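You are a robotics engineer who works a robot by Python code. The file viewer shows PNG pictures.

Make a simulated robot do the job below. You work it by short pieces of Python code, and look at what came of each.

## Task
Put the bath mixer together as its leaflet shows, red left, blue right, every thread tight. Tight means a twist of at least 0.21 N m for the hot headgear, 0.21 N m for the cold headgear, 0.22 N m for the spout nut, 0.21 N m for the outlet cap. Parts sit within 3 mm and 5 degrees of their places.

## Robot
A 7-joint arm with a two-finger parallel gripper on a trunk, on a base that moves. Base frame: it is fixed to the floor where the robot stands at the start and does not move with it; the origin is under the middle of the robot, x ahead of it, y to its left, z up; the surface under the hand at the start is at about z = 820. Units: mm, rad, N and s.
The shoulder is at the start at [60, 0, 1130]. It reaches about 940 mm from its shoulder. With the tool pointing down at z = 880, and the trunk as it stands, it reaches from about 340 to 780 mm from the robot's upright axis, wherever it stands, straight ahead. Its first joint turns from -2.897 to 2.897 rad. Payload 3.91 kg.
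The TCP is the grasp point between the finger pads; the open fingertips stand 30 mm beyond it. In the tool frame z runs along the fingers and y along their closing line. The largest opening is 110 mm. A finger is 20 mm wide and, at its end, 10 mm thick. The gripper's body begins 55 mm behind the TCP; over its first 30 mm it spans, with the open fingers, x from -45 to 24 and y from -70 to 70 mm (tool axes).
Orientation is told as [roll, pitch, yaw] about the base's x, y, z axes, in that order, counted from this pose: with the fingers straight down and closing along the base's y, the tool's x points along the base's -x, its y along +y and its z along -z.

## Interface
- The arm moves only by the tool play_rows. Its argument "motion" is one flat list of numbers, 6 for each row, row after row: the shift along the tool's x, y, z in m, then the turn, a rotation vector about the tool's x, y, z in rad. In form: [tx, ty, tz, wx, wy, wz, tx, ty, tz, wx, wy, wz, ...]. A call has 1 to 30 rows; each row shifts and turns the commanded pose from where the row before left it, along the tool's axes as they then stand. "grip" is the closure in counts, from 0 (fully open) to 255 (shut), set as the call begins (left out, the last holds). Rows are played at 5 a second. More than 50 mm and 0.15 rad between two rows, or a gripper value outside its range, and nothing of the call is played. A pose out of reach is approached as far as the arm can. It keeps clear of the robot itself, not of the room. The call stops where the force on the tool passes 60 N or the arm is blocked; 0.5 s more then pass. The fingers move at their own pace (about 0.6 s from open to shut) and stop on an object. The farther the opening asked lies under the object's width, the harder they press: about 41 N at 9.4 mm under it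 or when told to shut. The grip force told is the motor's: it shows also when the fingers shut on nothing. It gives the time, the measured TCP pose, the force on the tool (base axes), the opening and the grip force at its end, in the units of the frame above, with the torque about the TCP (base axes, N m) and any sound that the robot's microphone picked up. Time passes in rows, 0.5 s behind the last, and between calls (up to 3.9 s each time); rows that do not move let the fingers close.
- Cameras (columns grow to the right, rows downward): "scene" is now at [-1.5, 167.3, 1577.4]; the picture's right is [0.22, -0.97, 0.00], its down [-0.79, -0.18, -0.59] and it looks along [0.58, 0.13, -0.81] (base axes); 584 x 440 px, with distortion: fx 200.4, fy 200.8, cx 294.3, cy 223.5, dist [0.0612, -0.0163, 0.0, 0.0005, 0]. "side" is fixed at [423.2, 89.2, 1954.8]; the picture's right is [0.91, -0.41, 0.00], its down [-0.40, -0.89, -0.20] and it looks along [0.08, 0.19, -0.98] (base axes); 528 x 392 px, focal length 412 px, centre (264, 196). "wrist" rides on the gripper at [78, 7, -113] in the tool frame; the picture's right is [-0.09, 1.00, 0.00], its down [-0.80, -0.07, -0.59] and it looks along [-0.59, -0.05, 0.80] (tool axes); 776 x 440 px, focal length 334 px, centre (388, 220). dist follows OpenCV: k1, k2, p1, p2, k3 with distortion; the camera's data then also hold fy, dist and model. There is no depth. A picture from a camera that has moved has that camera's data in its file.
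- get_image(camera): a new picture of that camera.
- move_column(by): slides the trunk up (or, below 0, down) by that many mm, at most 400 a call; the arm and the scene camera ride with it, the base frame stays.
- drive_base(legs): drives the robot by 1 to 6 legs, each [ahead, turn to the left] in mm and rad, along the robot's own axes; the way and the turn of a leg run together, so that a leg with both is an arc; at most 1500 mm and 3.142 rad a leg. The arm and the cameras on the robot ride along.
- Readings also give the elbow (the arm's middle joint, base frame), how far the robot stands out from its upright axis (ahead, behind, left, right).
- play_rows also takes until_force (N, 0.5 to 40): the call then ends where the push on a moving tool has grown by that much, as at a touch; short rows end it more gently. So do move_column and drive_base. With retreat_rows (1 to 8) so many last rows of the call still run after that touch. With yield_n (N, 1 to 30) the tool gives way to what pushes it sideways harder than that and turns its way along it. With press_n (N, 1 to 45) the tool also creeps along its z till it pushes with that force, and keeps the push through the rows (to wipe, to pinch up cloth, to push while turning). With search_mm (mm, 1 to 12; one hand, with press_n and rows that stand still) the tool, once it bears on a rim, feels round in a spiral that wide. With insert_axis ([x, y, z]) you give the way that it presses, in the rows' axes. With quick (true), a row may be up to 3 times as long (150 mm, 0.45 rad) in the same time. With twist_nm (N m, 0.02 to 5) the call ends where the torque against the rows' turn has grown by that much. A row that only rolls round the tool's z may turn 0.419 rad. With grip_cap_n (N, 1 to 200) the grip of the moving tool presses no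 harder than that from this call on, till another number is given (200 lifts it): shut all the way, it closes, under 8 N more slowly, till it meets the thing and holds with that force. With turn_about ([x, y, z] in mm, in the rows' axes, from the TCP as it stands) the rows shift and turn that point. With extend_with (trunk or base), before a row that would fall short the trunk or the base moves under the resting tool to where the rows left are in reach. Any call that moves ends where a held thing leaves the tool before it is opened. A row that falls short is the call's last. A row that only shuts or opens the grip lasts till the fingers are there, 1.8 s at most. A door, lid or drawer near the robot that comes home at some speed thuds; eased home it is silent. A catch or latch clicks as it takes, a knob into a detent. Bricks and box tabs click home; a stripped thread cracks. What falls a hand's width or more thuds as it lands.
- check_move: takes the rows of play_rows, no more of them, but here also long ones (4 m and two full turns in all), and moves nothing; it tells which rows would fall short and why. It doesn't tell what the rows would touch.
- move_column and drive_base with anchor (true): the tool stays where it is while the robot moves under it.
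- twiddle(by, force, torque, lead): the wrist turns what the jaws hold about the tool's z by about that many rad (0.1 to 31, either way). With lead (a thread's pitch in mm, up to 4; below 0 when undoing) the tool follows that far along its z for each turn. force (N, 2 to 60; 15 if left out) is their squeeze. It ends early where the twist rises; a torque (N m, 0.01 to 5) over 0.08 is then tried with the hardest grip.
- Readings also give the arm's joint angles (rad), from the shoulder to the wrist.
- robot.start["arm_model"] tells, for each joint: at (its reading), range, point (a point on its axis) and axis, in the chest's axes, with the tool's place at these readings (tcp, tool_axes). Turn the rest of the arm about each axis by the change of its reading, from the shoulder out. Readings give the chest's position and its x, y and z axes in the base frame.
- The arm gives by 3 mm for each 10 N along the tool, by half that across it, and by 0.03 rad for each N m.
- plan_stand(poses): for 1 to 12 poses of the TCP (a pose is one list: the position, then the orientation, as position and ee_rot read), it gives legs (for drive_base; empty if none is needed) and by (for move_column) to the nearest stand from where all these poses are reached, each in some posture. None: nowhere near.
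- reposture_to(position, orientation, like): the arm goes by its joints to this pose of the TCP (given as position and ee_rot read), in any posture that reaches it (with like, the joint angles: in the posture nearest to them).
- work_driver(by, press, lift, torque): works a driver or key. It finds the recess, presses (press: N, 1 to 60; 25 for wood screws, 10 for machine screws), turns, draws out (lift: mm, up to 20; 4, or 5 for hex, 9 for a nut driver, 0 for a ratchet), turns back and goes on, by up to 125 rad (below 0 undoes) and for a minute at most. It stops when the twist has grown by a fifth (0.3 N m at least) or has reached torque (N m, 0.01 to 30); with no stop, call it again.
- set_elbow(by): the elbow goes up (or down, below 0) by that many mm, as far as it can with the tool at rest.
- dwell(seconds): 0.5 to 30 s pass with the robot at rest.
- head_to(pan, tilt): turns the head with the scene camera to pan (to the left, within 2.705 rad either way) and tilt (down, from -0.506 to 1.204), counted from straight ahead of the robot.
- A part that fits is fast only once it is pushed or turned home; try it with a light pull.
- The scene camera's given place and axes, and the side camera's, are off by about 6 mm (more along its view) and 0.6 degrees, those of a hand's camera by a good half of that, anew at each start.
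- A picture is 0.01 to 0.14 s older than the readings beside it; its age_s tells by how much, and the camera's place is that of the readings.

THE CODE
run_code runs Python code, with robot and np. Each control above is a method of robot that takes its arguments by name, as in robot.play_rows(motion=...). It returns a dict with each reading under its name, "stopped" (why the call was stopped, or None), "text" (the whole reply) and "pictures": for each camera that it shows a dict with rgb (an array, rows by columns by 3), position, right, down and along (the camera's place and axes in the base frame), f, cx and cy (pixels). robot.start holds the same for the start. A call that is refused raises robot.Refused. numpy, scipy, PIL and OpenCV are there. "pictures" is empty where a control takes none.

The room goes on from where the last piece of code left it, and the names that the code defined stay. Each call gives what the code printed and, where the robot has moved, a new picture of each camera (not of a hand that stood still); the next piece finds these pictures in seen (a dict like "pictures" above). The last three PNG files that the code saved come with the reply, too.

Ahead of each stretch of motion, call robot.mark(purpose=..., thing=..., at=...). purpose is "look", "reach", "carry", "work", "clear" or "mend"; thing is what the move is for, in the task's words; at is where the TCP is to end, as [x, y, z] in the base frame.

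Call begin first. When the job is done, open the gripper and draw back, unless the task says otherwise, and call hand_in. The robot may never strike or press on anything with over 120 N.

Request:
begin()

```text
The code runs in /workdir/runs/start0.
time: 0.0
position: [424.1, 16.6, 1123.8]
ee_rot: [-0.002, -0.001, 0.0]
ft_force: [0.6, -0.9, -0.7]
torque: [0.01, 0.03, 0.0]
opening: 109.8
finger_force: 0.0
joint angles: [-0.054, 0.063, -0.01, 2.147, 0.0, 0.932, 0.044]
elbow: [120.6, 2.2, 1506.3]
trunk travel left (down, up): [-575.0, 35.0]
robot x, y, heading: [2.5, -0.8, 0.002]
stands out: [471.0, 250.0, 259.0, 258.0]
chest position: [0.4, -0.3, 1129.8]
chest axes: [[1.0, 0.0, 0.0], [0.0, 1.0, -0.0001], [0.0, 0.0001, 1.0]]
head pan, tilt: [0.225, 0.937]
at 0 s; pictures: scene, wrist, side
```

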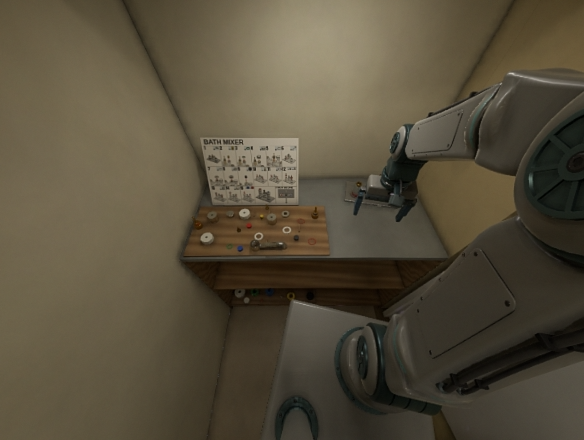

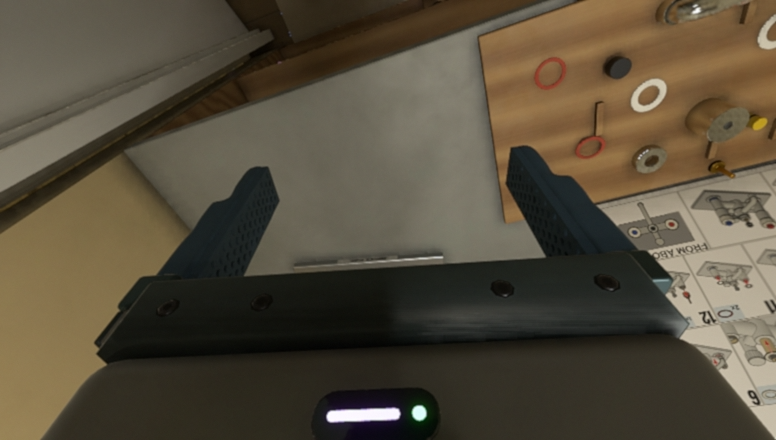

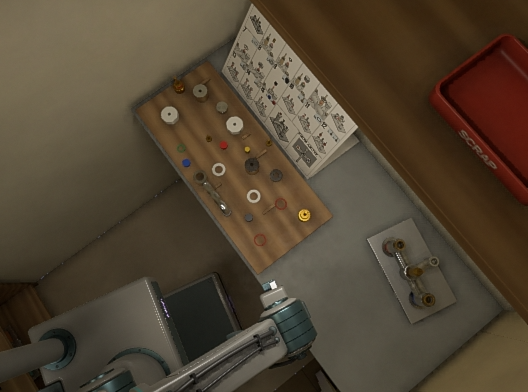

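```python
import numpy as np, cv2, os
from PIL import Image
print(os.getcwd())
S=robot.start
print({k:v for k,v in S.items() if k not in('pictures',)})
for k,p in S['pictures'].items():
    print(k,{a:b for a,b in p.items() if a!='rgb'})
def crop(p,box,s,name):
    im=Image.fromarray(p['rgb'] if isinstance(p,dict) else p).crop(box)
    im=im.resize((int(im.width*s),int(im.height*s)),Image.LANCZOS); im.save(name)
crop(S['pictures']['scene'],(170,120,450,320),5,'a.png')
crop(S['pictures']['side'],(120,0,480,340),4,'b.png')
crop(S['pictures']['wrist'],(460,0,776,440),3,'c.png')
```

```text
/workdir/runs/start0
{'stopped': None, 'text': 'time: 0.0\nposition: [424.1, 16.6, 1123.8]\nee_rot: [-0.002, -0.001, 0.0]\nft_force: [0.6, -0.9, -0.7]\ntorque: [0.01, 0.03, 0.0]\nopening: 109.8\nfinger_force: 0.0\njoint angles: [-0.054, 0.063, -0.01, 2.147, 0.0, 0.932, 0.044]\nelbow: [120.6, 2.2, 1506.3]\ntrunk travel left (down, up): [-575.0, 35.0]\nrobot x, y, heading: [2.5, -0.8, 0.002]\nstands out: [471.0, 250.0, 259.0, 258.0]\nchest position: [0.4, -0.3, 1129.8]\nchest axes: [[1.0, 0.0, 0.0], [0.0, 1.0, -0.0001], [0.0, 0.0001, 1.0]]\nhead pan, tilt: [0.225, 0.937]', 'time': 0.0, 'position': [424.1, 16.6, 1123.8], 'ee_rot': [-0.002, -0.001, 0.0], 'ft_force': [0.6, -0.9, -0.7], 'torque': [0.01, 0.03, 0.0], 'opening': 109.8, 'finger_force': 0.0, 'joint angles': [-0.054, 0.063, -0.01, 2.147, 0.0, 0.932, 0.044], 'elbow': [120.6, 2.2, 1506.3], 'trunk travel left (down, up)': [-575.0, 35.0], 'robot x, y, heading': [2.5, -0.8, 0.002], 'stands out': [471.0, 250.0, 259.0, 258.0], 'chest position': [0.4, -0.3, 1129.8], 'chest axes': [[1.0, 0.0, 0.0], [0.0, 1.0, -0.0001], [0.0, 0.0001, 1.0]], 'head pan, tilt': [0.225, 0.937], 'arm_model': {'at': [-0.05411, 0.06301, -0.01047, 2.14728, 0.0007, 0.93131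, 0.04328], 'range': [[-2.86234, 2.86234], [-1.46608, 2.05949], [-2.56563, 2.56563], [0.03491, 2.56563], [-2.86234, 2.86234], [-2.00713, 2.00713], [-3.00197, 3.00197]], 'point': [[60.0, -0.1, -159.9], [60.0, -0.1, 0.1], [67.1, 0.3, 113.8], [121.6, 2.8, 376.9], [233.9, 7.7, 340.4], [424.7, 16.0, 198.4], [424.7, 16.0, 128.4]], 'axis': [[0.0, 0.0001, -1.0], [-0.0541, 0.9985, 0.0001], [0.0629, 0.0033, 0.998], [-0.0437, 0.999, -0.0006], [0.8016, 0.0347, -0.5968], [-0.0432, 0.9991, 0.0], [0.0, 0.0, -1.0]], 'slides': [False, False, False, False, False, False, False], 'tcp': [424.7, 16.0, -6.6], 'tool_axes': [[-1.0, 0.0, 0.0], [0.0, 1.0, 0.0], [0.0, 0.0, -1.0]]}}
scene {'position': array([-1.5000e+00,  1.6730e+02,  1.5774e+03]), 'right': array([ 2.231e-01, -9.748e-01,  1.000e-04]), 'down': array([-0.786 , -0.1799, -0.5915]), 'along': array([ 0.5766,  0.1319, -0.8063]), 'f': 200.4, 'cx': 294.3, 'cy': 223.5, 'fy': 200.8, 'dist': array([ 0.0612, -0.0163,  0.    ,  0.0005,  0.    ]), 'model': 'radial', 'age_s': 0.026}
wrist {'position': array([ 344.4,   24.4, 1235.7]), 'right': array([ 8.810e-02,  9.961e-01, -6.000e-04]), 'down': array([ 0.8014, -0.0706,  0.594 ]), 'along': array([ 0.5916, -0.0528, -0.8045]), 'f': 334.0, 'cx': 388.0, 'cy': 220.0, 'age_s': 0.027}
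side {'position': array([ 423.2,   89.2, 1954.8]), 'right': array([ 0.9107, -0.4131,  0.    ]), 'down': array([-0.4045, -0.8916, -0.2036]), 'along': array([ 0.0841,  0.1854, -0.979 ]), 'f': 411.8, 'cx': 264.0, 'cy': 196.0, 'age_s': 0.033}
at 0 s; pictures: a.png, b.png, c.png
```

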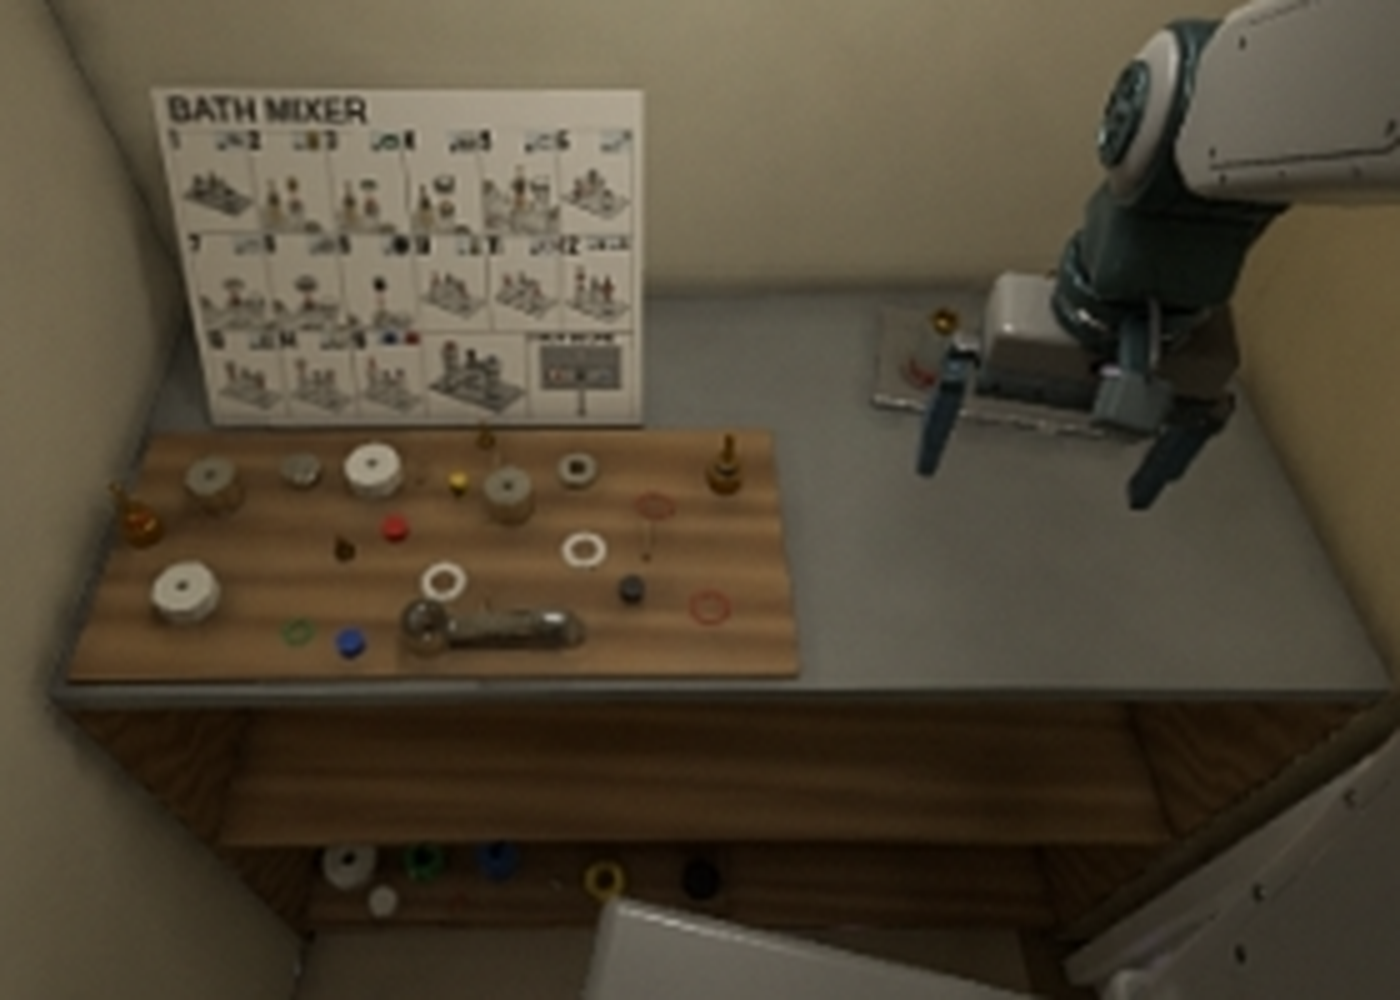

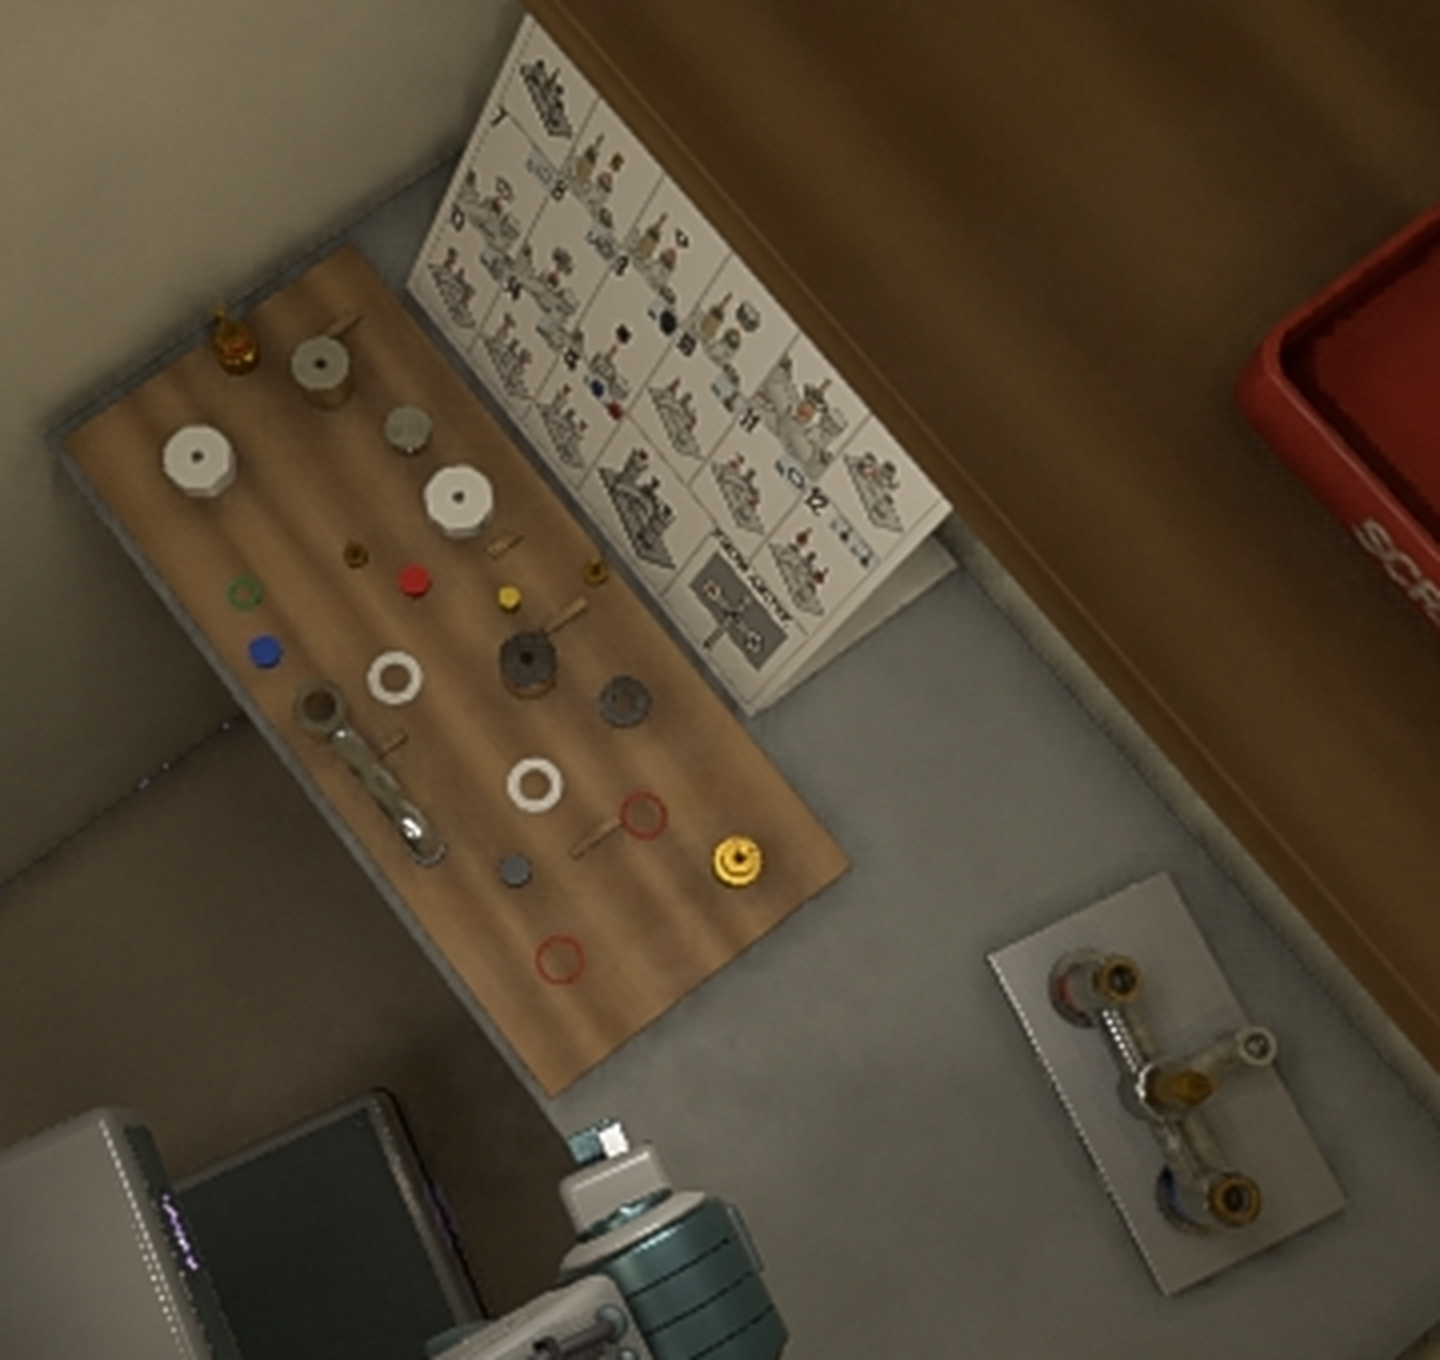

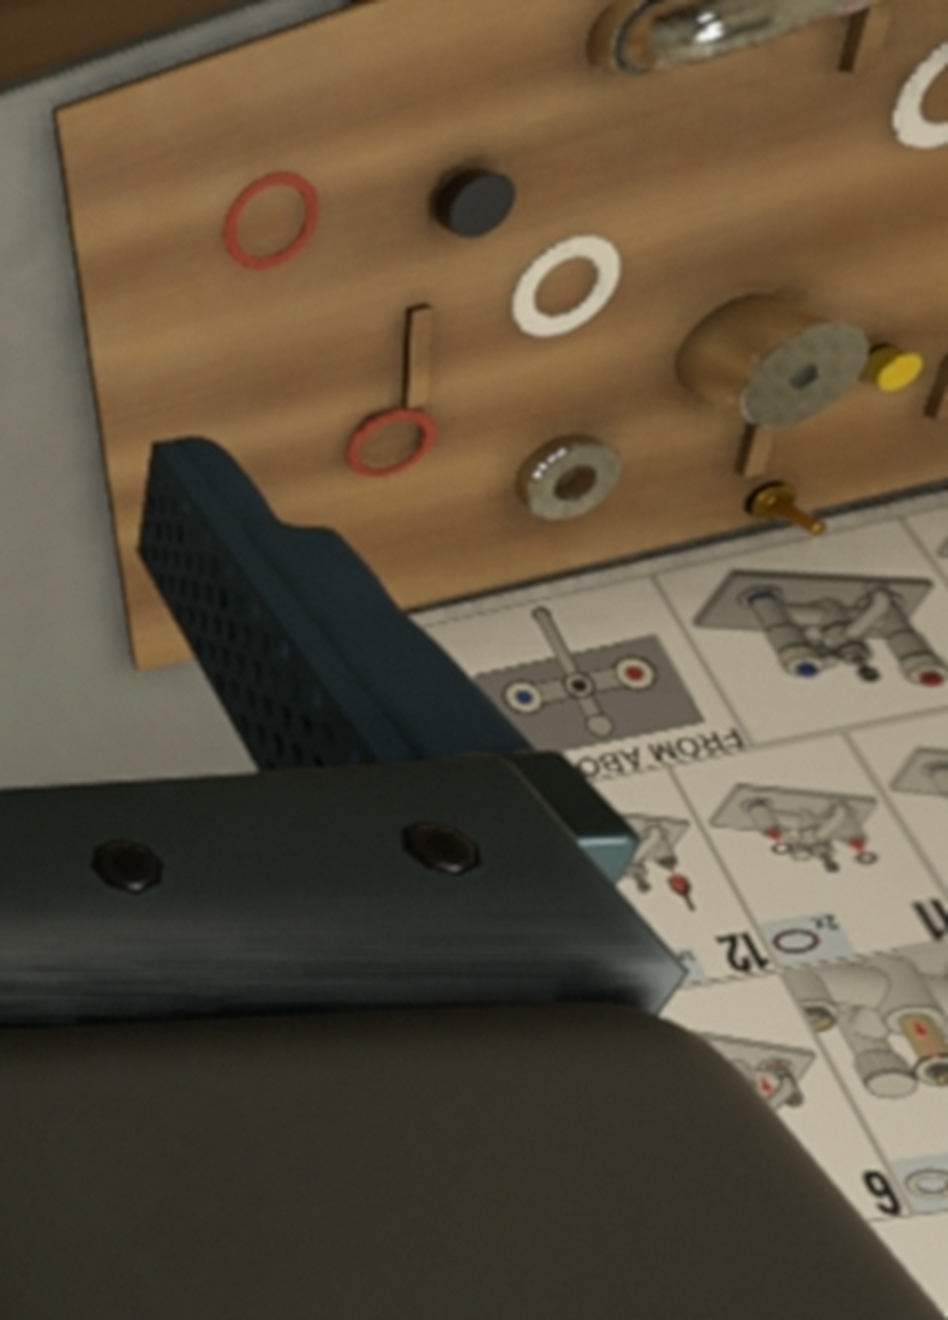

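```python
from scipy.spatial.transform import Rotation as Rot
np.set_printoptions(precision=1,suppress=True,linewidth=160)
def camR(p):
    M=np.array([p['right'],p['down'],p['along']],float).T
    U,_,Vt=np.linalg.svd(M); return U@Vt
def Kd(p):
    return np.array([[p['f'],0,p['cx']],[0,p.get('fy',p['f']),p['cy']],[0,0,1.]]), np.array(p.get('dist',np.zeros(5)),float)
def ray(p,u,v):
    K,d=Kd(p); xy=cv2.undistortPoints(np.array([[[u,v]]],float),K,d).ravel()
    r=camR(p)@np.array([xy[0],xy[1],1.]); return r/np.linalg.norm(r)
def onz(p,u,v,z):
    r=ray(p,u,v); o=np.array(p['position'],float); return o+r*(z-o[2])/r[2]
def proj(p,X):
    X=np.atleast_2d(np.array(X,float)); K,d=Kd(p)
    Xc=(X-p['position'])@camR(p)
    return cv2.projectPoints(Xc,np.zeros(3),np.zeros(3),K,d)[0].reshape(-1,2).squeeze()
def tri(obs):
    A=np.zeros((3,3));b=np.zeros(3)
    for p,u,v in obs:
        r=ray(p,u,v);P=np.eye(3)-np.outer(r,r);A+=P;b+=P@p['position']
    X=np.linalg.solve(A,b)
    return X,[float(np.linalg.norm(np.cross(ray(p,u,v),X-p['position']))) for p,u,v in obs]
sc,sd,wr=[S['pictures'][k] for k in('scene','side','wrist')]
A=lambda x,y:(170+x/5-0.5,120+y/5-0.5)
B=lambda x,y:(120+x/4-0.5,y/4-0.5)
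C=lambda x,y:(460+x/3-0.5,y/3-0.5)
pts={'ringA':((710,607),(560,960),(271,219)),'ringB':((655,506),(643,815),(392,441)),'white1':((584,549),(535,785),(566,286)),
'white2':((443,581),(395,677),None),'black':((631,587),(515,870),(477,201)),'green':((297,631),(245,592),None),'blue':((349,641),(265,651),None),'red':((395,526),(414,580),None),
'yellow':((458,481),(509,597),(897,369)),'boardFR':((799,674),(553,1096),(55,110)),'boardBR':((773,431),(850,865),(137,668)),'boardFL':((70,680),(65,437),None),
'leafBR':((641,424),(750,712),None),'leafTR':((642,91),(951,508),None),'leafBL':((213,424),(408,288),None),'plateFL':((873,402),(990,957),None),'shroud1':((508,486),(527,658),(804,374)),'nut':((577,466),(625,700),(574,482)),
'handle1':((372,464),(458,497),None),'handle2':((182,585),(197,457),None),'shroud2':((210,475),(320,364),None),'hotport':((945,320),(1119,979),None)}
for k,(a,b,c) in pts.items():
    o=[(sc,*A(*a)),(sd,*B(*b))]
    X,e=tri(o); s=f'{k:9s} {X} {np.array(e)}'
    if c: 
        X,e=tri(o+[(wr,*C(*c))]); s+=f'   3: {X} {np.array(e)}'
    print(s)
for nm,b in {'plFL':(990,957),'plBL':(1166,873),'plBR':(1346,1207),'plFR':(1168,1296)}.items(): print(nm,onz(sd,*B(*b),828))
for nm,a in {'benchFL':(52,692),'benchFR':(1390,690),'benchBack':(700,295),'benchBack2':(870,290)}.items(): print(nm,onz(sc,*A(*a),820))
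```

```text
ringA     [458.5 196.3 830.1] [0.5 0.5]   3: [454.7 196.8 834.1] [1.5 3.7 4.9]
ringB     [552.  264.2 834.4] [0.1 0.1]   3: [548.9 264.8 836.2] [1.6 3.  4.4]
white1    [492.8 316.4 830.4] [1.2 1.2]   3: [489.2 316.2 834.2] [1.1 3.8 4.3]
white2    [434.4 430.3 826. ] [1.7 1.7]
black     [455.4 265.  842.1] [0.6 0.6]   3: [451.8 264.9 846. ] [1.2 3.7 4.7]
green     [360.6 535.4 822.5] [2.7 2.7]
blue      [357.6 485.7 829.8] [2.4 2.4]
red       [474.5 487.6 837.3] [2.1 2.1]
yellow    [530.2 445.1 846.6] [2.1 2.1]   3: [526.6 444.1 851.4] [1.2 4.3 3.7]
boardFR   [416.4 114.  821.4] [1.8 1.8]   3: [412.3 114.9 826.7] [2.3 4.5 5.1]
boardBR   [666.3 171.9 836.5] [1.5 1.5]   3: [665.7 172.8 832.6] [3.7 1.8 4.5]
boardFL   [283.1 707.6 807.8] [1.8 1.8]
leafBR    [652.1 300.1 829.9] [0.6 0.6]
leafTR    [ 738.4  312.2 1124.8] [9.8 9.8]
leafBL    [560.7 708.2 824.2] [5.3 5.3]
plateFL   [724.8  78.2 837.5] [0.7 0.7]
shroud1   [522.  393.4 864.2] [1.3 1.3]   3: [518.6 393.  867.8] [0.9 3.7 4.1]
nut       [573.6 342.9 845.1] [1.4 1.4]   3: [571.2 343.4 844.8] [2.3 3.  4.4]
handle1   [526.5 526.1 853.5] [2.5 2.5]
handle2   [368.4 633.8 849.5] [3.6 3.6]
shroud2   [475.6 657.5 861.7] [3.6 3.6]
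hotport   [771.7  31.4 913.4] [1. 1.]
plFL [727.3  77.4 828. ]
plBL [864.7  78.8 828. ]
plBR [ 866.2 -167.7  828. ]
plFR [ 731.4 -168.8  828. ]
benchFL [265.5 709.2 820. ]
benchFR [ 512.3 -352.9  820. ]
benchBack [862.4 277.9 820. ]
benchBack2 [911.6  94.2 820. ]
at 0 s; pictures: none, as the robot has not moved
```

```python
for z in (100,200,300,400): print(z,onz(sd,*B(385,1090),z),onz(sd,*B(490,1320),z), onz(sd,*B(105,1110),z+700))
th=0.227; U=np.array([np.cos(th),np.sin(th),0]); V=np.array([-np.sin(th),np.cos(th),0]); Z=np.array([0,0,1.])
def uv(X): X=np.array(X,float); return np.array([X[:2]@U[:2],X[:2]@V[:2]])
for nm,b,z in [('hg_left',(238,352),835),('hg_right',(737,861),835),('jumper1',(596,571),832),('jumper2',(355,555),832),('cap',(408,428),845),('spout hub',(319,705),850),('spout end',(428,848),835),('hot',(1119,979),913),('cold',(1234,1198),913),('outlet',(1256,1046),913),('post',(1190,1085),960)]:
    X=onz(sd,*B(*b),z); print(nm,X,uv(X))
print('leaf',uv([652,300]),uv([560,708]),uv([738,312]))
poses=[[430,715,850,0,0,.227],[430,715,950,0,0,.227],[850,-45,920,0,0,0],[850,-45,1000,0,0,0],[790,-120,1050,0,0,0],[455,196,850,0,0,.227],[357,486,850,0,0,.227]]
print(robot.plan_stand(poses=poses))
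```

```text
100 [245.8 215.6 100. ] [253.4 -55.6 100. ] [132. 235. 800.]
200 [255.3 208.8 200. ] [262.6 -47.8 200. ] [157.2 222.4 900. ]
300 [264.9 201.9 300. ] [271.7 -40.  300. ] [ 182.5  209.7 1000. ]
400 [274.5 195.1 400. ] [280.9 -32.1 400. ] [ 207.7  197.1 1100. ]
hg_left [426.5 701.  835. ] [573.3 587. ]
hg_right [597.2 208.1 835. ] [628.7  68.4]
jumper1 [596.3 439.6 832. ] [680.  294.2]
jumper2 [443.9 522.  832. ] [550.  408.7]
cap [515.8 590.  845. ] [635.4 458.8]
spout hub [378.5 424.6 850. ] [464.4 328.6]
spout end [407.3 304.2 835. ] [465.3 204.8]
hot [772.   32.3 913. ] [ 759.5 -142.2]
cold [ 772.8 -115.2  913. ] [ 727.  -286.2]
outlet [830.3 -40.  913. ] [ 800.  -225.8]
post [765. -38. 960.] [ 736.8 -209.2]
leaf [702.8 145.6] [705.  563.8] [789.3 137.9]
{'stopped': None, 'text': 'legs: None\nby: None', 'legs': None, 'by': None, 'pictures': {}}
at 0 s; pictures: scene, wrist, side
```

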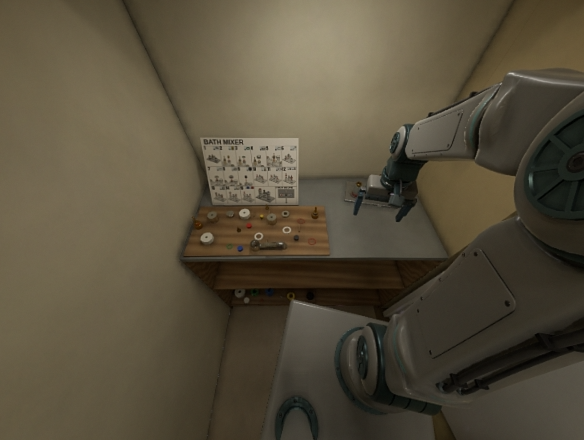

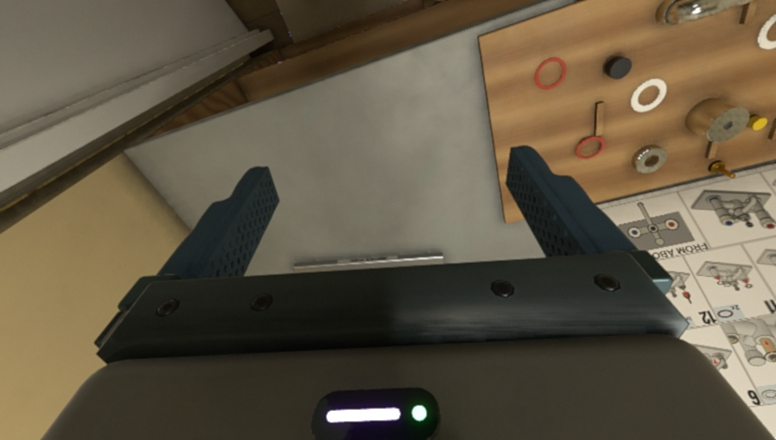

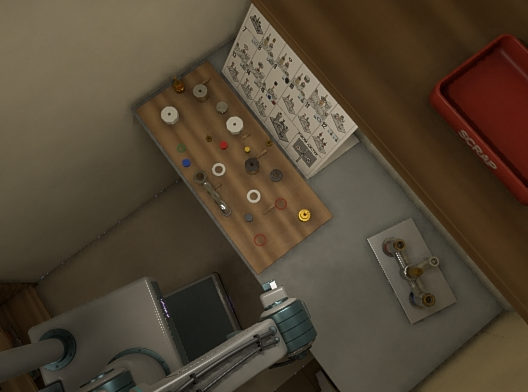

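```python
AM=S['arm_model']; q0=np.array(AM['at']); Pj=np.array(AM['point']); Aj=np.array(AM['axis']); Aj=Aj/np.linalg.norm(Aj,axis=1)[:,None]
lim=np.array(AM['range']); R0=np.diag([-1.,1,-1])
def fk(q,allpts=False):
    R=np.eye(3);t=np.zeros(3);ps=[];ax=[]
    for i in range(7):
        ps.append(R@Pj[i]+t);ax.append(R@Aj[i])
        Ri=Rot.from_rotvec(Aj[i]*(q[i]-q0[i])).as_matrix()
        t=t+R@(Pj[i]-Ri@Pj[i]);R=R@Ri
    p=R@np.array(AM['tcp'])+t;Rt=R@np.array(AM['tool_axes']).T
    return (p,Rt,np.array(ps),np.array(ax)) if allpts else (p,Rt)
def ik(p,R,qi=None,n=150):
    q=np.array(q0 if qi is None else qi,float)
    for it in range(n):
        pp,RR,ps,ax=fk(q,True)
        e=np.r_[(p-pp)/300,Rot.from_matrix(R@RR.T).as_rotvec()]
        if np.linalg.norm(e)<1e-4:break
        J=np.vstack([np.cross(ax,pp-ps).T/300,ax.T])
        dq=J.T@np.linalg.solve(J@J.T+1e-3*np.eye(6),e)
        q=np.clip(q+dq*min(1,0.3/np.abs(dq).max()),lim[:,0],lim[:,1])
    return q,np.linalg.norm(e[:3])*300,np.linalg.norm(e[3:])
def RPY(r,p,y): return Rot.from_euler('xyz',[r,p,y]).as_matrix()@R0
def toRPY(R): return Rot.from_matrix(R@R0.T).as_euler('xyz')
np.set_printoptions(precision=2,suppress=True,linewidth=160)
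print(np.linalg.norm(Pj[3]-Pj[1]),np.linalg.norm(Pj[5]-Pj[3]))
for dz in (-280,-200,-100):
  for r in (300,340,380,700,740,760,780,790):
    q,e,er=ik(np.array([r,0,dz]),R0); print(dz,r,q,round(e,1))
for nm,b in [('benchL1',(45,435)),('benchL2',(450,150))]:
    X=onz(sd,*B(*b),820); print(nm,X,uv(X))
for ps in ([[430,700,850,0,0,.227]],[[830,-40,920,0,0,0]],[[830,-40,920,0,0,0],[772,-115,1000,0,0,0],[596,440,850,0,0,.227],[455,196,850,0,0,.227]],[[830,-40,920,0,0,0],[772,-115,1000,0,0,0],[596,440,850,0,0,.227],[455,196,850,0,0,.227],[426,700,850,0,0,1.8]]):
    print(robot.plan_stand(poses=ps)['text'])
```

```text
381.8130563508796 352.00298294190634
-280 300 [ 0.    0.65  0.01  2.57  0.02 -0.17 -0.02] 50.0
-280 340 [ 0.    0.66  0.    2.54  0.02 -0.06 -0.02] 0.0
-280 380 [-0.    0.68 -0.    2.42  0.02  0.04 -0.02] 0.0
-280 700 [-0.01  1.11 -0.02  1.21  0.02  0.82 -0.01] 0.0
-280 740 [-0.01  1.23 -0.02  0.95  0.02  0.97 -0.01] 0.0
-280 760 [-0.01  1.3  -0.02  0.78  0.02  1.06 -0.01] 0.0
-280 780 [-0.    1.42 -0.02  0.54  0.02  1.19 -0.  ] 0.0
-280 790 [-0.    1.57 -0.02  0.21  0.02  1.36 -0.  ] 0.0
-200 300 [-0.01  0.31 -0.01  2.57  0.02  0.14 -0.02] 68.4
-200 340 [-0.01  0.37 -0.01  2.57  0.02  0.2  -0.02] 2.1
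-200 380 [-0.01  0.42 -0.01  2.45  0.02  0.27 -0.02] 0.0
-200 700 [-0.01  0.98 -0.02  1.23  0.02  0.94 -0.01] 0.0
-200 740 [-0.01  1.1  -0.02  0.98  0.02  1.07 -0.01] 0.0
-200 760 [-0.01  1.17 -0.02  0.82  0.02  1.15 -0.01] 0.0
-200 780 [-0.01  1.28 -0.02  0.6   0.02  1.27 -0.01] 0.0
-200 790 [-0.    1.37 -0.02  0.41  0.02  1.36 -0.  ] 0.0
-100 300 [-0.03 -0.05 -0.03  2.57 -0.    0.56  0.  ] 30.3
-100 340 [-0.03  0.05 -0.03  2.51  0.    0.58 -0.  ] 0.0
-100 380 [-0.03  0.14 -0.03  2.4   0.01  0.61 -0.01] 0.0
-100 700 [-0.01  0.84 -0.02  1.18  0.02  1.12 -0.01] 0.0
-100 740 [-0.01  0.98 -0.02  0.92  0.02  1.25 -0.01] 0.0
-100 760 [-0.01  1.07 -0.02  0.74  0.02  1.33 -0.01] 0.0
-100 780 [-0.    1.2  -0.02  0.47  0.02  1.47 -0.  ] 0.0
-100 790 [-0.    1.36 -0.02  0.13  0.02  1.64 -0.  ] 3.5
benchL1 [272.35 706.62 820.  ] [424.39 627.2 ]
benchL2 [636.83 797.18 820.  ] [799.9  633.41]
legs: [[0.0, -1.571], [-300.0, 0.0], [0.0, 1.571]]
by: 0.0
legs: [[0.0, -0.464], [167.7, 0.0], [0.0, 0.726]]
by: 0.0
legs: [[0.0, -0.464], [167.7, 0.0], [0.0, 0.726]]
by: 0.0
legs: None
by: None
at 0 s; pictures: scene, wrist, side
```

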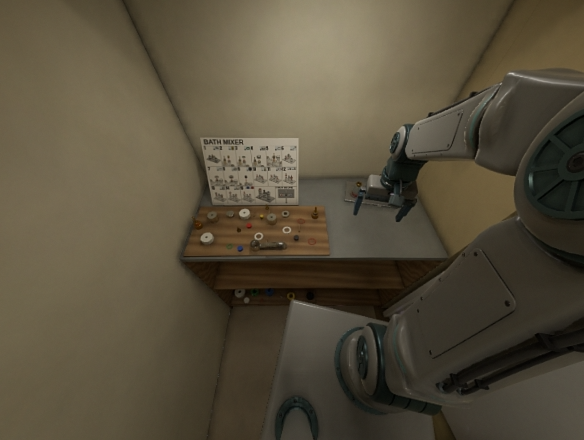

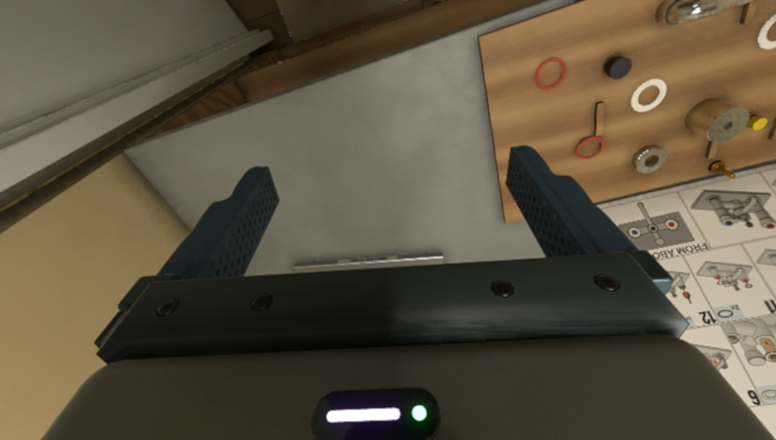

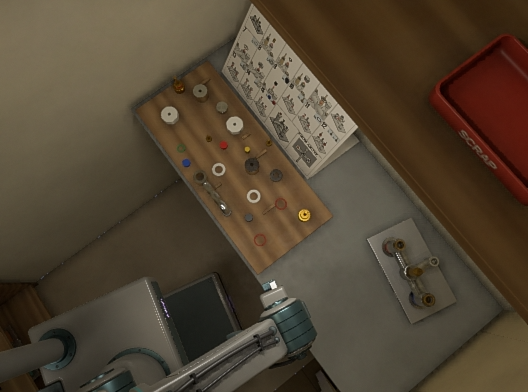

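```python
import pickle
from scipy.spatial.transform import Slerp
LOG=[]; ST={'r':S}
def upd(r,show=True):
    if 'position' in r: ST['r']=r
    if show:
        print('t',r.get('time'),'stop:',r.get('stopped'),'pos',r.get('position'),'rot',r.get('ee_rot'),'F',r.get('ft_force'),'T',r.get('torque'),'open',r.get('opening'),'ff',r.get('finger_force'))
        known=('time','position','ee_rot','ft_force','torque','opening','finger_force','joint angles','elbow','trunk travel','robot x','stands out','chest','head pan')
        for l in r['text'].split('\n'):
            if l and not l.startswith(known): print('   >',l)
    return r
def cur():
    r=ST['r']; return np.array(r['position'],float),RPY(*r['ee_rot'])
def W(u,v,z): return U*u+V*v+Z*z
robot.mark(purpose='reach',thing='bath mixer parts on the bench',at=W(553,26,1124).tolist())
r=upd(robot.drive_base(legs=[[65,0.5],[65,-0.275]]))
print(r['text'])
```

```text
t 3.3 stop: None pos [535.1, 147.3, 1123.0] rot [0.002, 0.0, 0.224] F [0.0, -0.6, -0.4] T [-0.03, 0.03, 0.0] open 109.8 ff 0.0
time: 3.3
position: [535.1, 147.3, 1123.0]
ee_rot: [0.002, 0.0, 0.224]
ft_force: [0.0, -0.6, -0.4]
torque: [-0.03, 0.03, 0.0]
opening: 109.8
finger_force: 0.0
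joint angles: [-0.054, 0.063, -0.01, 2.149, 0.0, 0.932, 0.044]
elbow: [242.6, 65.9, 1507.2]
trunk travel left (down, up): [-575.0, 35.0]
robot x, y, heading: [121.9, 36.9, 0.227]
stands out: [471.0, 258.0, 259.0, 258.0]
chest position: [122.7, 38.0, 1129.4]
chest axes: [[0.9751, 0.2216, -0.0001], [-0.2216, 0.9751, 0.0], [0.0001, 0.0001, 1.0]]
head pan, tilt: [0.225, 0.937]
at 3 s; pictures: scene, wrist, side
```

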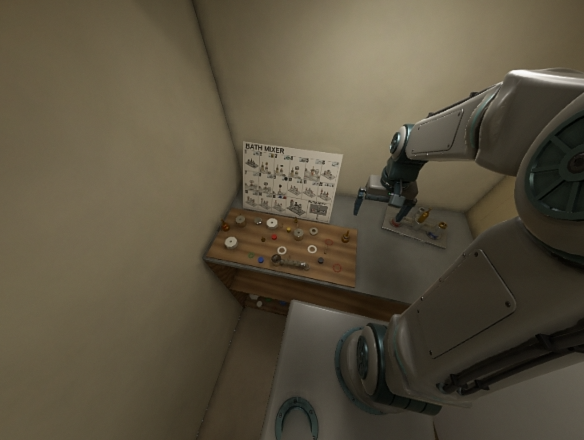

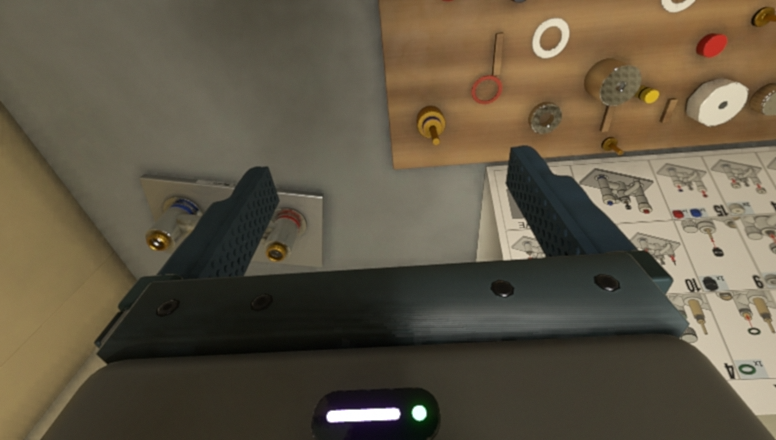

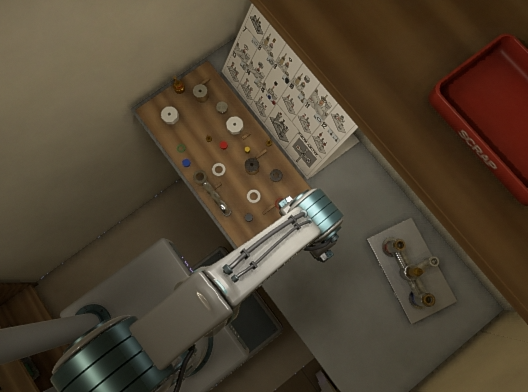

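```python
def rows_from(poses,p=None,R=None):
    if p is None: p,R=cur()
    out=[]
    for pn,Rn in poses:
        out+=list(R.T@(pn-p)/1000)+list(Rot.from_matrix(R.T@Rn).as_rotvec()); p,R=pn,Rn
    return [float(x) for x in out]
def path(wps,step=42,astep=0.13,blend=40,ease=True,start=None):
    p,R=cur() if start is None else start
    pts=[(p,R)]+[(np.array(a,float),b) for a,b in wps]
    # dense polyline in "row" metric
    P=[p];Q=[Rot.from_matrix(R)]
    for (a,Ra),(b,Rb) in zip(pts[:-1],pts[1:]):
        w=Rot.from_matrix(Ra.T@Rb).as_rotvec()
        L=max(np.linalg.norm(b-a),np.linalg.norm(w)*step/astep); n=max(1,int(np.ceil(L)))
        for s in np.arange(1,n+1)/n:
            P.append(a+(b-a)*s);Q.append(Rot.from_matrix(Ra)*Rot.from_rotvec(w*s))
    P=np.array(P);Qq=np.array([q.as_quat() for q in Q])
    for i in range(1,len(Qq)):
        if Qq[i]@Qq[i-1]<0:Qq[i]*=-1
    N=len(P)
    if blend and len(wps)>1:
        P2=P.copy();Q2=Qq.copy()
        for i in range(N):
            h=int(min(blend,i,N-1-i)); P2[i]=P[i-h:i+h+1].mean(0);Q2[i]=Qq[i-h:i+h+1].mean(0)
        P,Qq=P2,Q2
    T=N-1
    n=max(1,int(np.ceil(T/step+(1.0 if ease and T>step*0.5 else 0))))
    wts=np.ones(n)
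    if ease and n>=3: wts[0]=0.55;wts[-1]=0.45
    s=np.cumsum(wts)/wts.sum()*T
    out=[]
    for x in s:
        i=min(int(x),N-2);f=x-i
        out.append((P[i]*(1-f)+P[i+1]*f,Rot.from_quat(Qq[i]*(1-f)+Qq[i+1]*f).as_matrix()))
    return out
def go(wps,show=True,step=42,astep=0.13,blend=40,ease=True,still=0,**kw):
    ps=path(wps,step,astep,blend,ease)
    ps+= [ps[-1]]*still
    m=rows_from(ps)
    while m:
        r=upd(robot.play_rows(motion=m[:180],**kw),show and (len(m)<=180)); m=m[180:]
        if r['stopped']:
            if m or not show: print('STOPPED',r['stopped'])
            break
    if show: print('   err',np.array(r['position'])-ps[-1][0],np.round(Rot.from_matrix(RPY(*r['ee_rot'])@ps[-1][1].T).as_rotvec(),4).tolist(),'q',r['joint angles'])
    return r
def chk(wps):
    p,R=cur()
    return robot.check_move(motion=rows_from([(np.array(a,float),b) for a,b in wps]))['text']
def snap(tag,cam='wrist',n=4):
    ims=[];
    for i in range(n):
        r=robot.get_image(camera=cam); p=r['pictures'][cam]; ims.append(p['rgb'].astype(np.float32))
    p=dict(p); p['rgb']=np.clip(np.mean(ims[1:] if n>2 else ims,0)+.5,0,255).astype(np.uint8); p['tcp'],p['R']=cur(); p['open']=ST['r']['opening']; p['tag']=tag
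    PIC[tag]=p; return p
PIC={}
p=dict(S['pictures']['wrist']);p['tcp']=np.array(S['position']);p['R']=RPY(*S['ee_rot']);PIC['w0']=p
snap('w1');snap('sc1','scene',6);snap('sd1','side',6)
CAM=np.array([78,7,-113.])
R1=RPY(0,-0.87,th); P1=W(540,255,1110)-R1@CAM
print(P1,uv(P1),chk([(P1,R1)]))
robot.mark(purpose='look',thing='leaflet',at=P1.tolist())
go([(P1,R1)])
p=snap('L1')
Image.fromarray(p['rgb'][::-1,::-1]).crop((0,130,776,440)).resize((1940,775),Image.LANCZOS).save('a.png')
```

```text
[ 603.49  393.93 1096.75] [676.67 248.  ] every row is in reach
t 5.4 stop: None pos [601.6, 394.7, 1096.4] rot [-0.001, -0.868, 0.223] F [0.5, 0.5, 0.0] T [0.01, 0.0, -0.02] open 109.8 ff 0.1
   > joints allow a turn about the tool's z of: [0.698, -6.283]
   err [-1.89  0.77 -0.35] [-0.0011, 0.0018, -0.0048] q [-0.819, 0.335, -0.215, 2.131, -1.717, 0.41, 2.213]
at 5 s; pictures: scene, wrist, side, a.png
```

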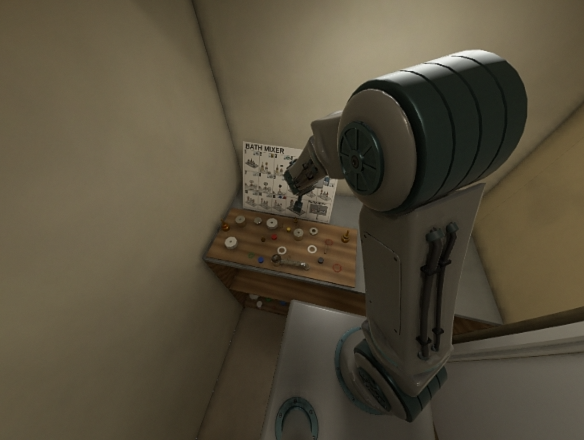

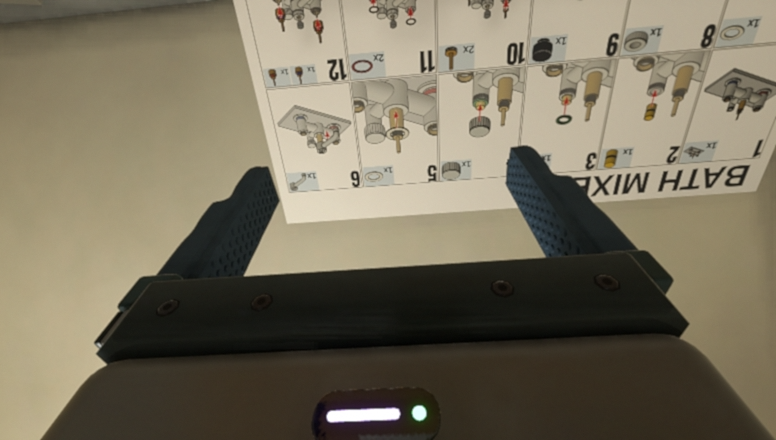

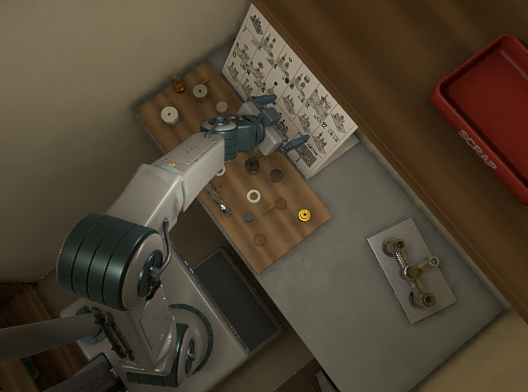

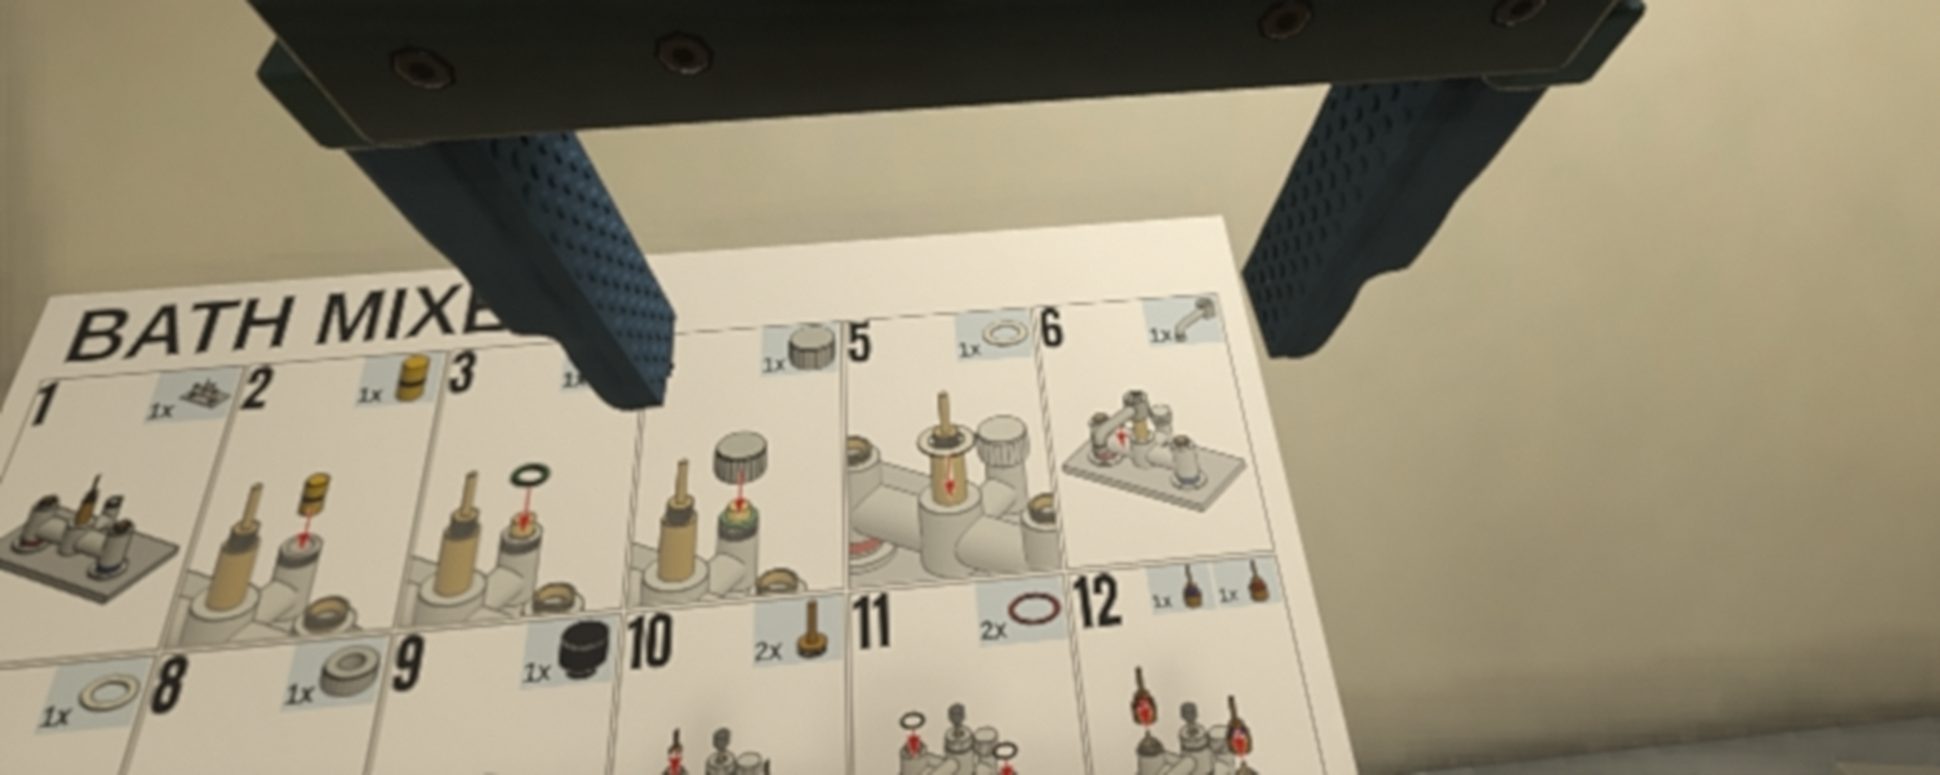

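```python
p=PIC['L1']
X,e=tri([(p,287,223),(sd,*B(951,508)),(sc,*A(642,91))]);print(X,uv(X),e)
X,e=tri([(p,756.5,192),(sc,*A(152,90))]);print(X,uv(X),e)
X,e=tri([(PIC['w1'],487,167),(sd,*B(750,712)),(sc,*A(641,424))]);print(X,uv(X),e)
im=Image.fromarray(p['rgb'][::-1,::-1])
im.crop((0,250,345,440)).resize((345*5,190*5),Image.BICUBIC).save('a.png')
im.crop((240,240,560,440)).resize((320*5,200*5),Image.BICUBIC).save('b.png')
Image.fromarray(PIC['w1']['rgb'][::-1,::-1]).crop((0,200,420,440)).resize((420*4,240*4),Image.BICUBIC).save('c.png')
```

```text
[ 761.31  324.84 1093.4 ] [814.88 145.17] [12.258708738460385, 16.922766043330263, 16.83432436531694]
[ 705.66  746.69 1085.28] [855.6  568.72] [0.740007583569386, 0.7400075835691562]
[650.76 299.84 828.88] [701.55 145.69] [3.1291573786229554, 1.7916482324509073, 1.648437428073072]
at 5 s; pictures: a.png, b.png, c.png
```

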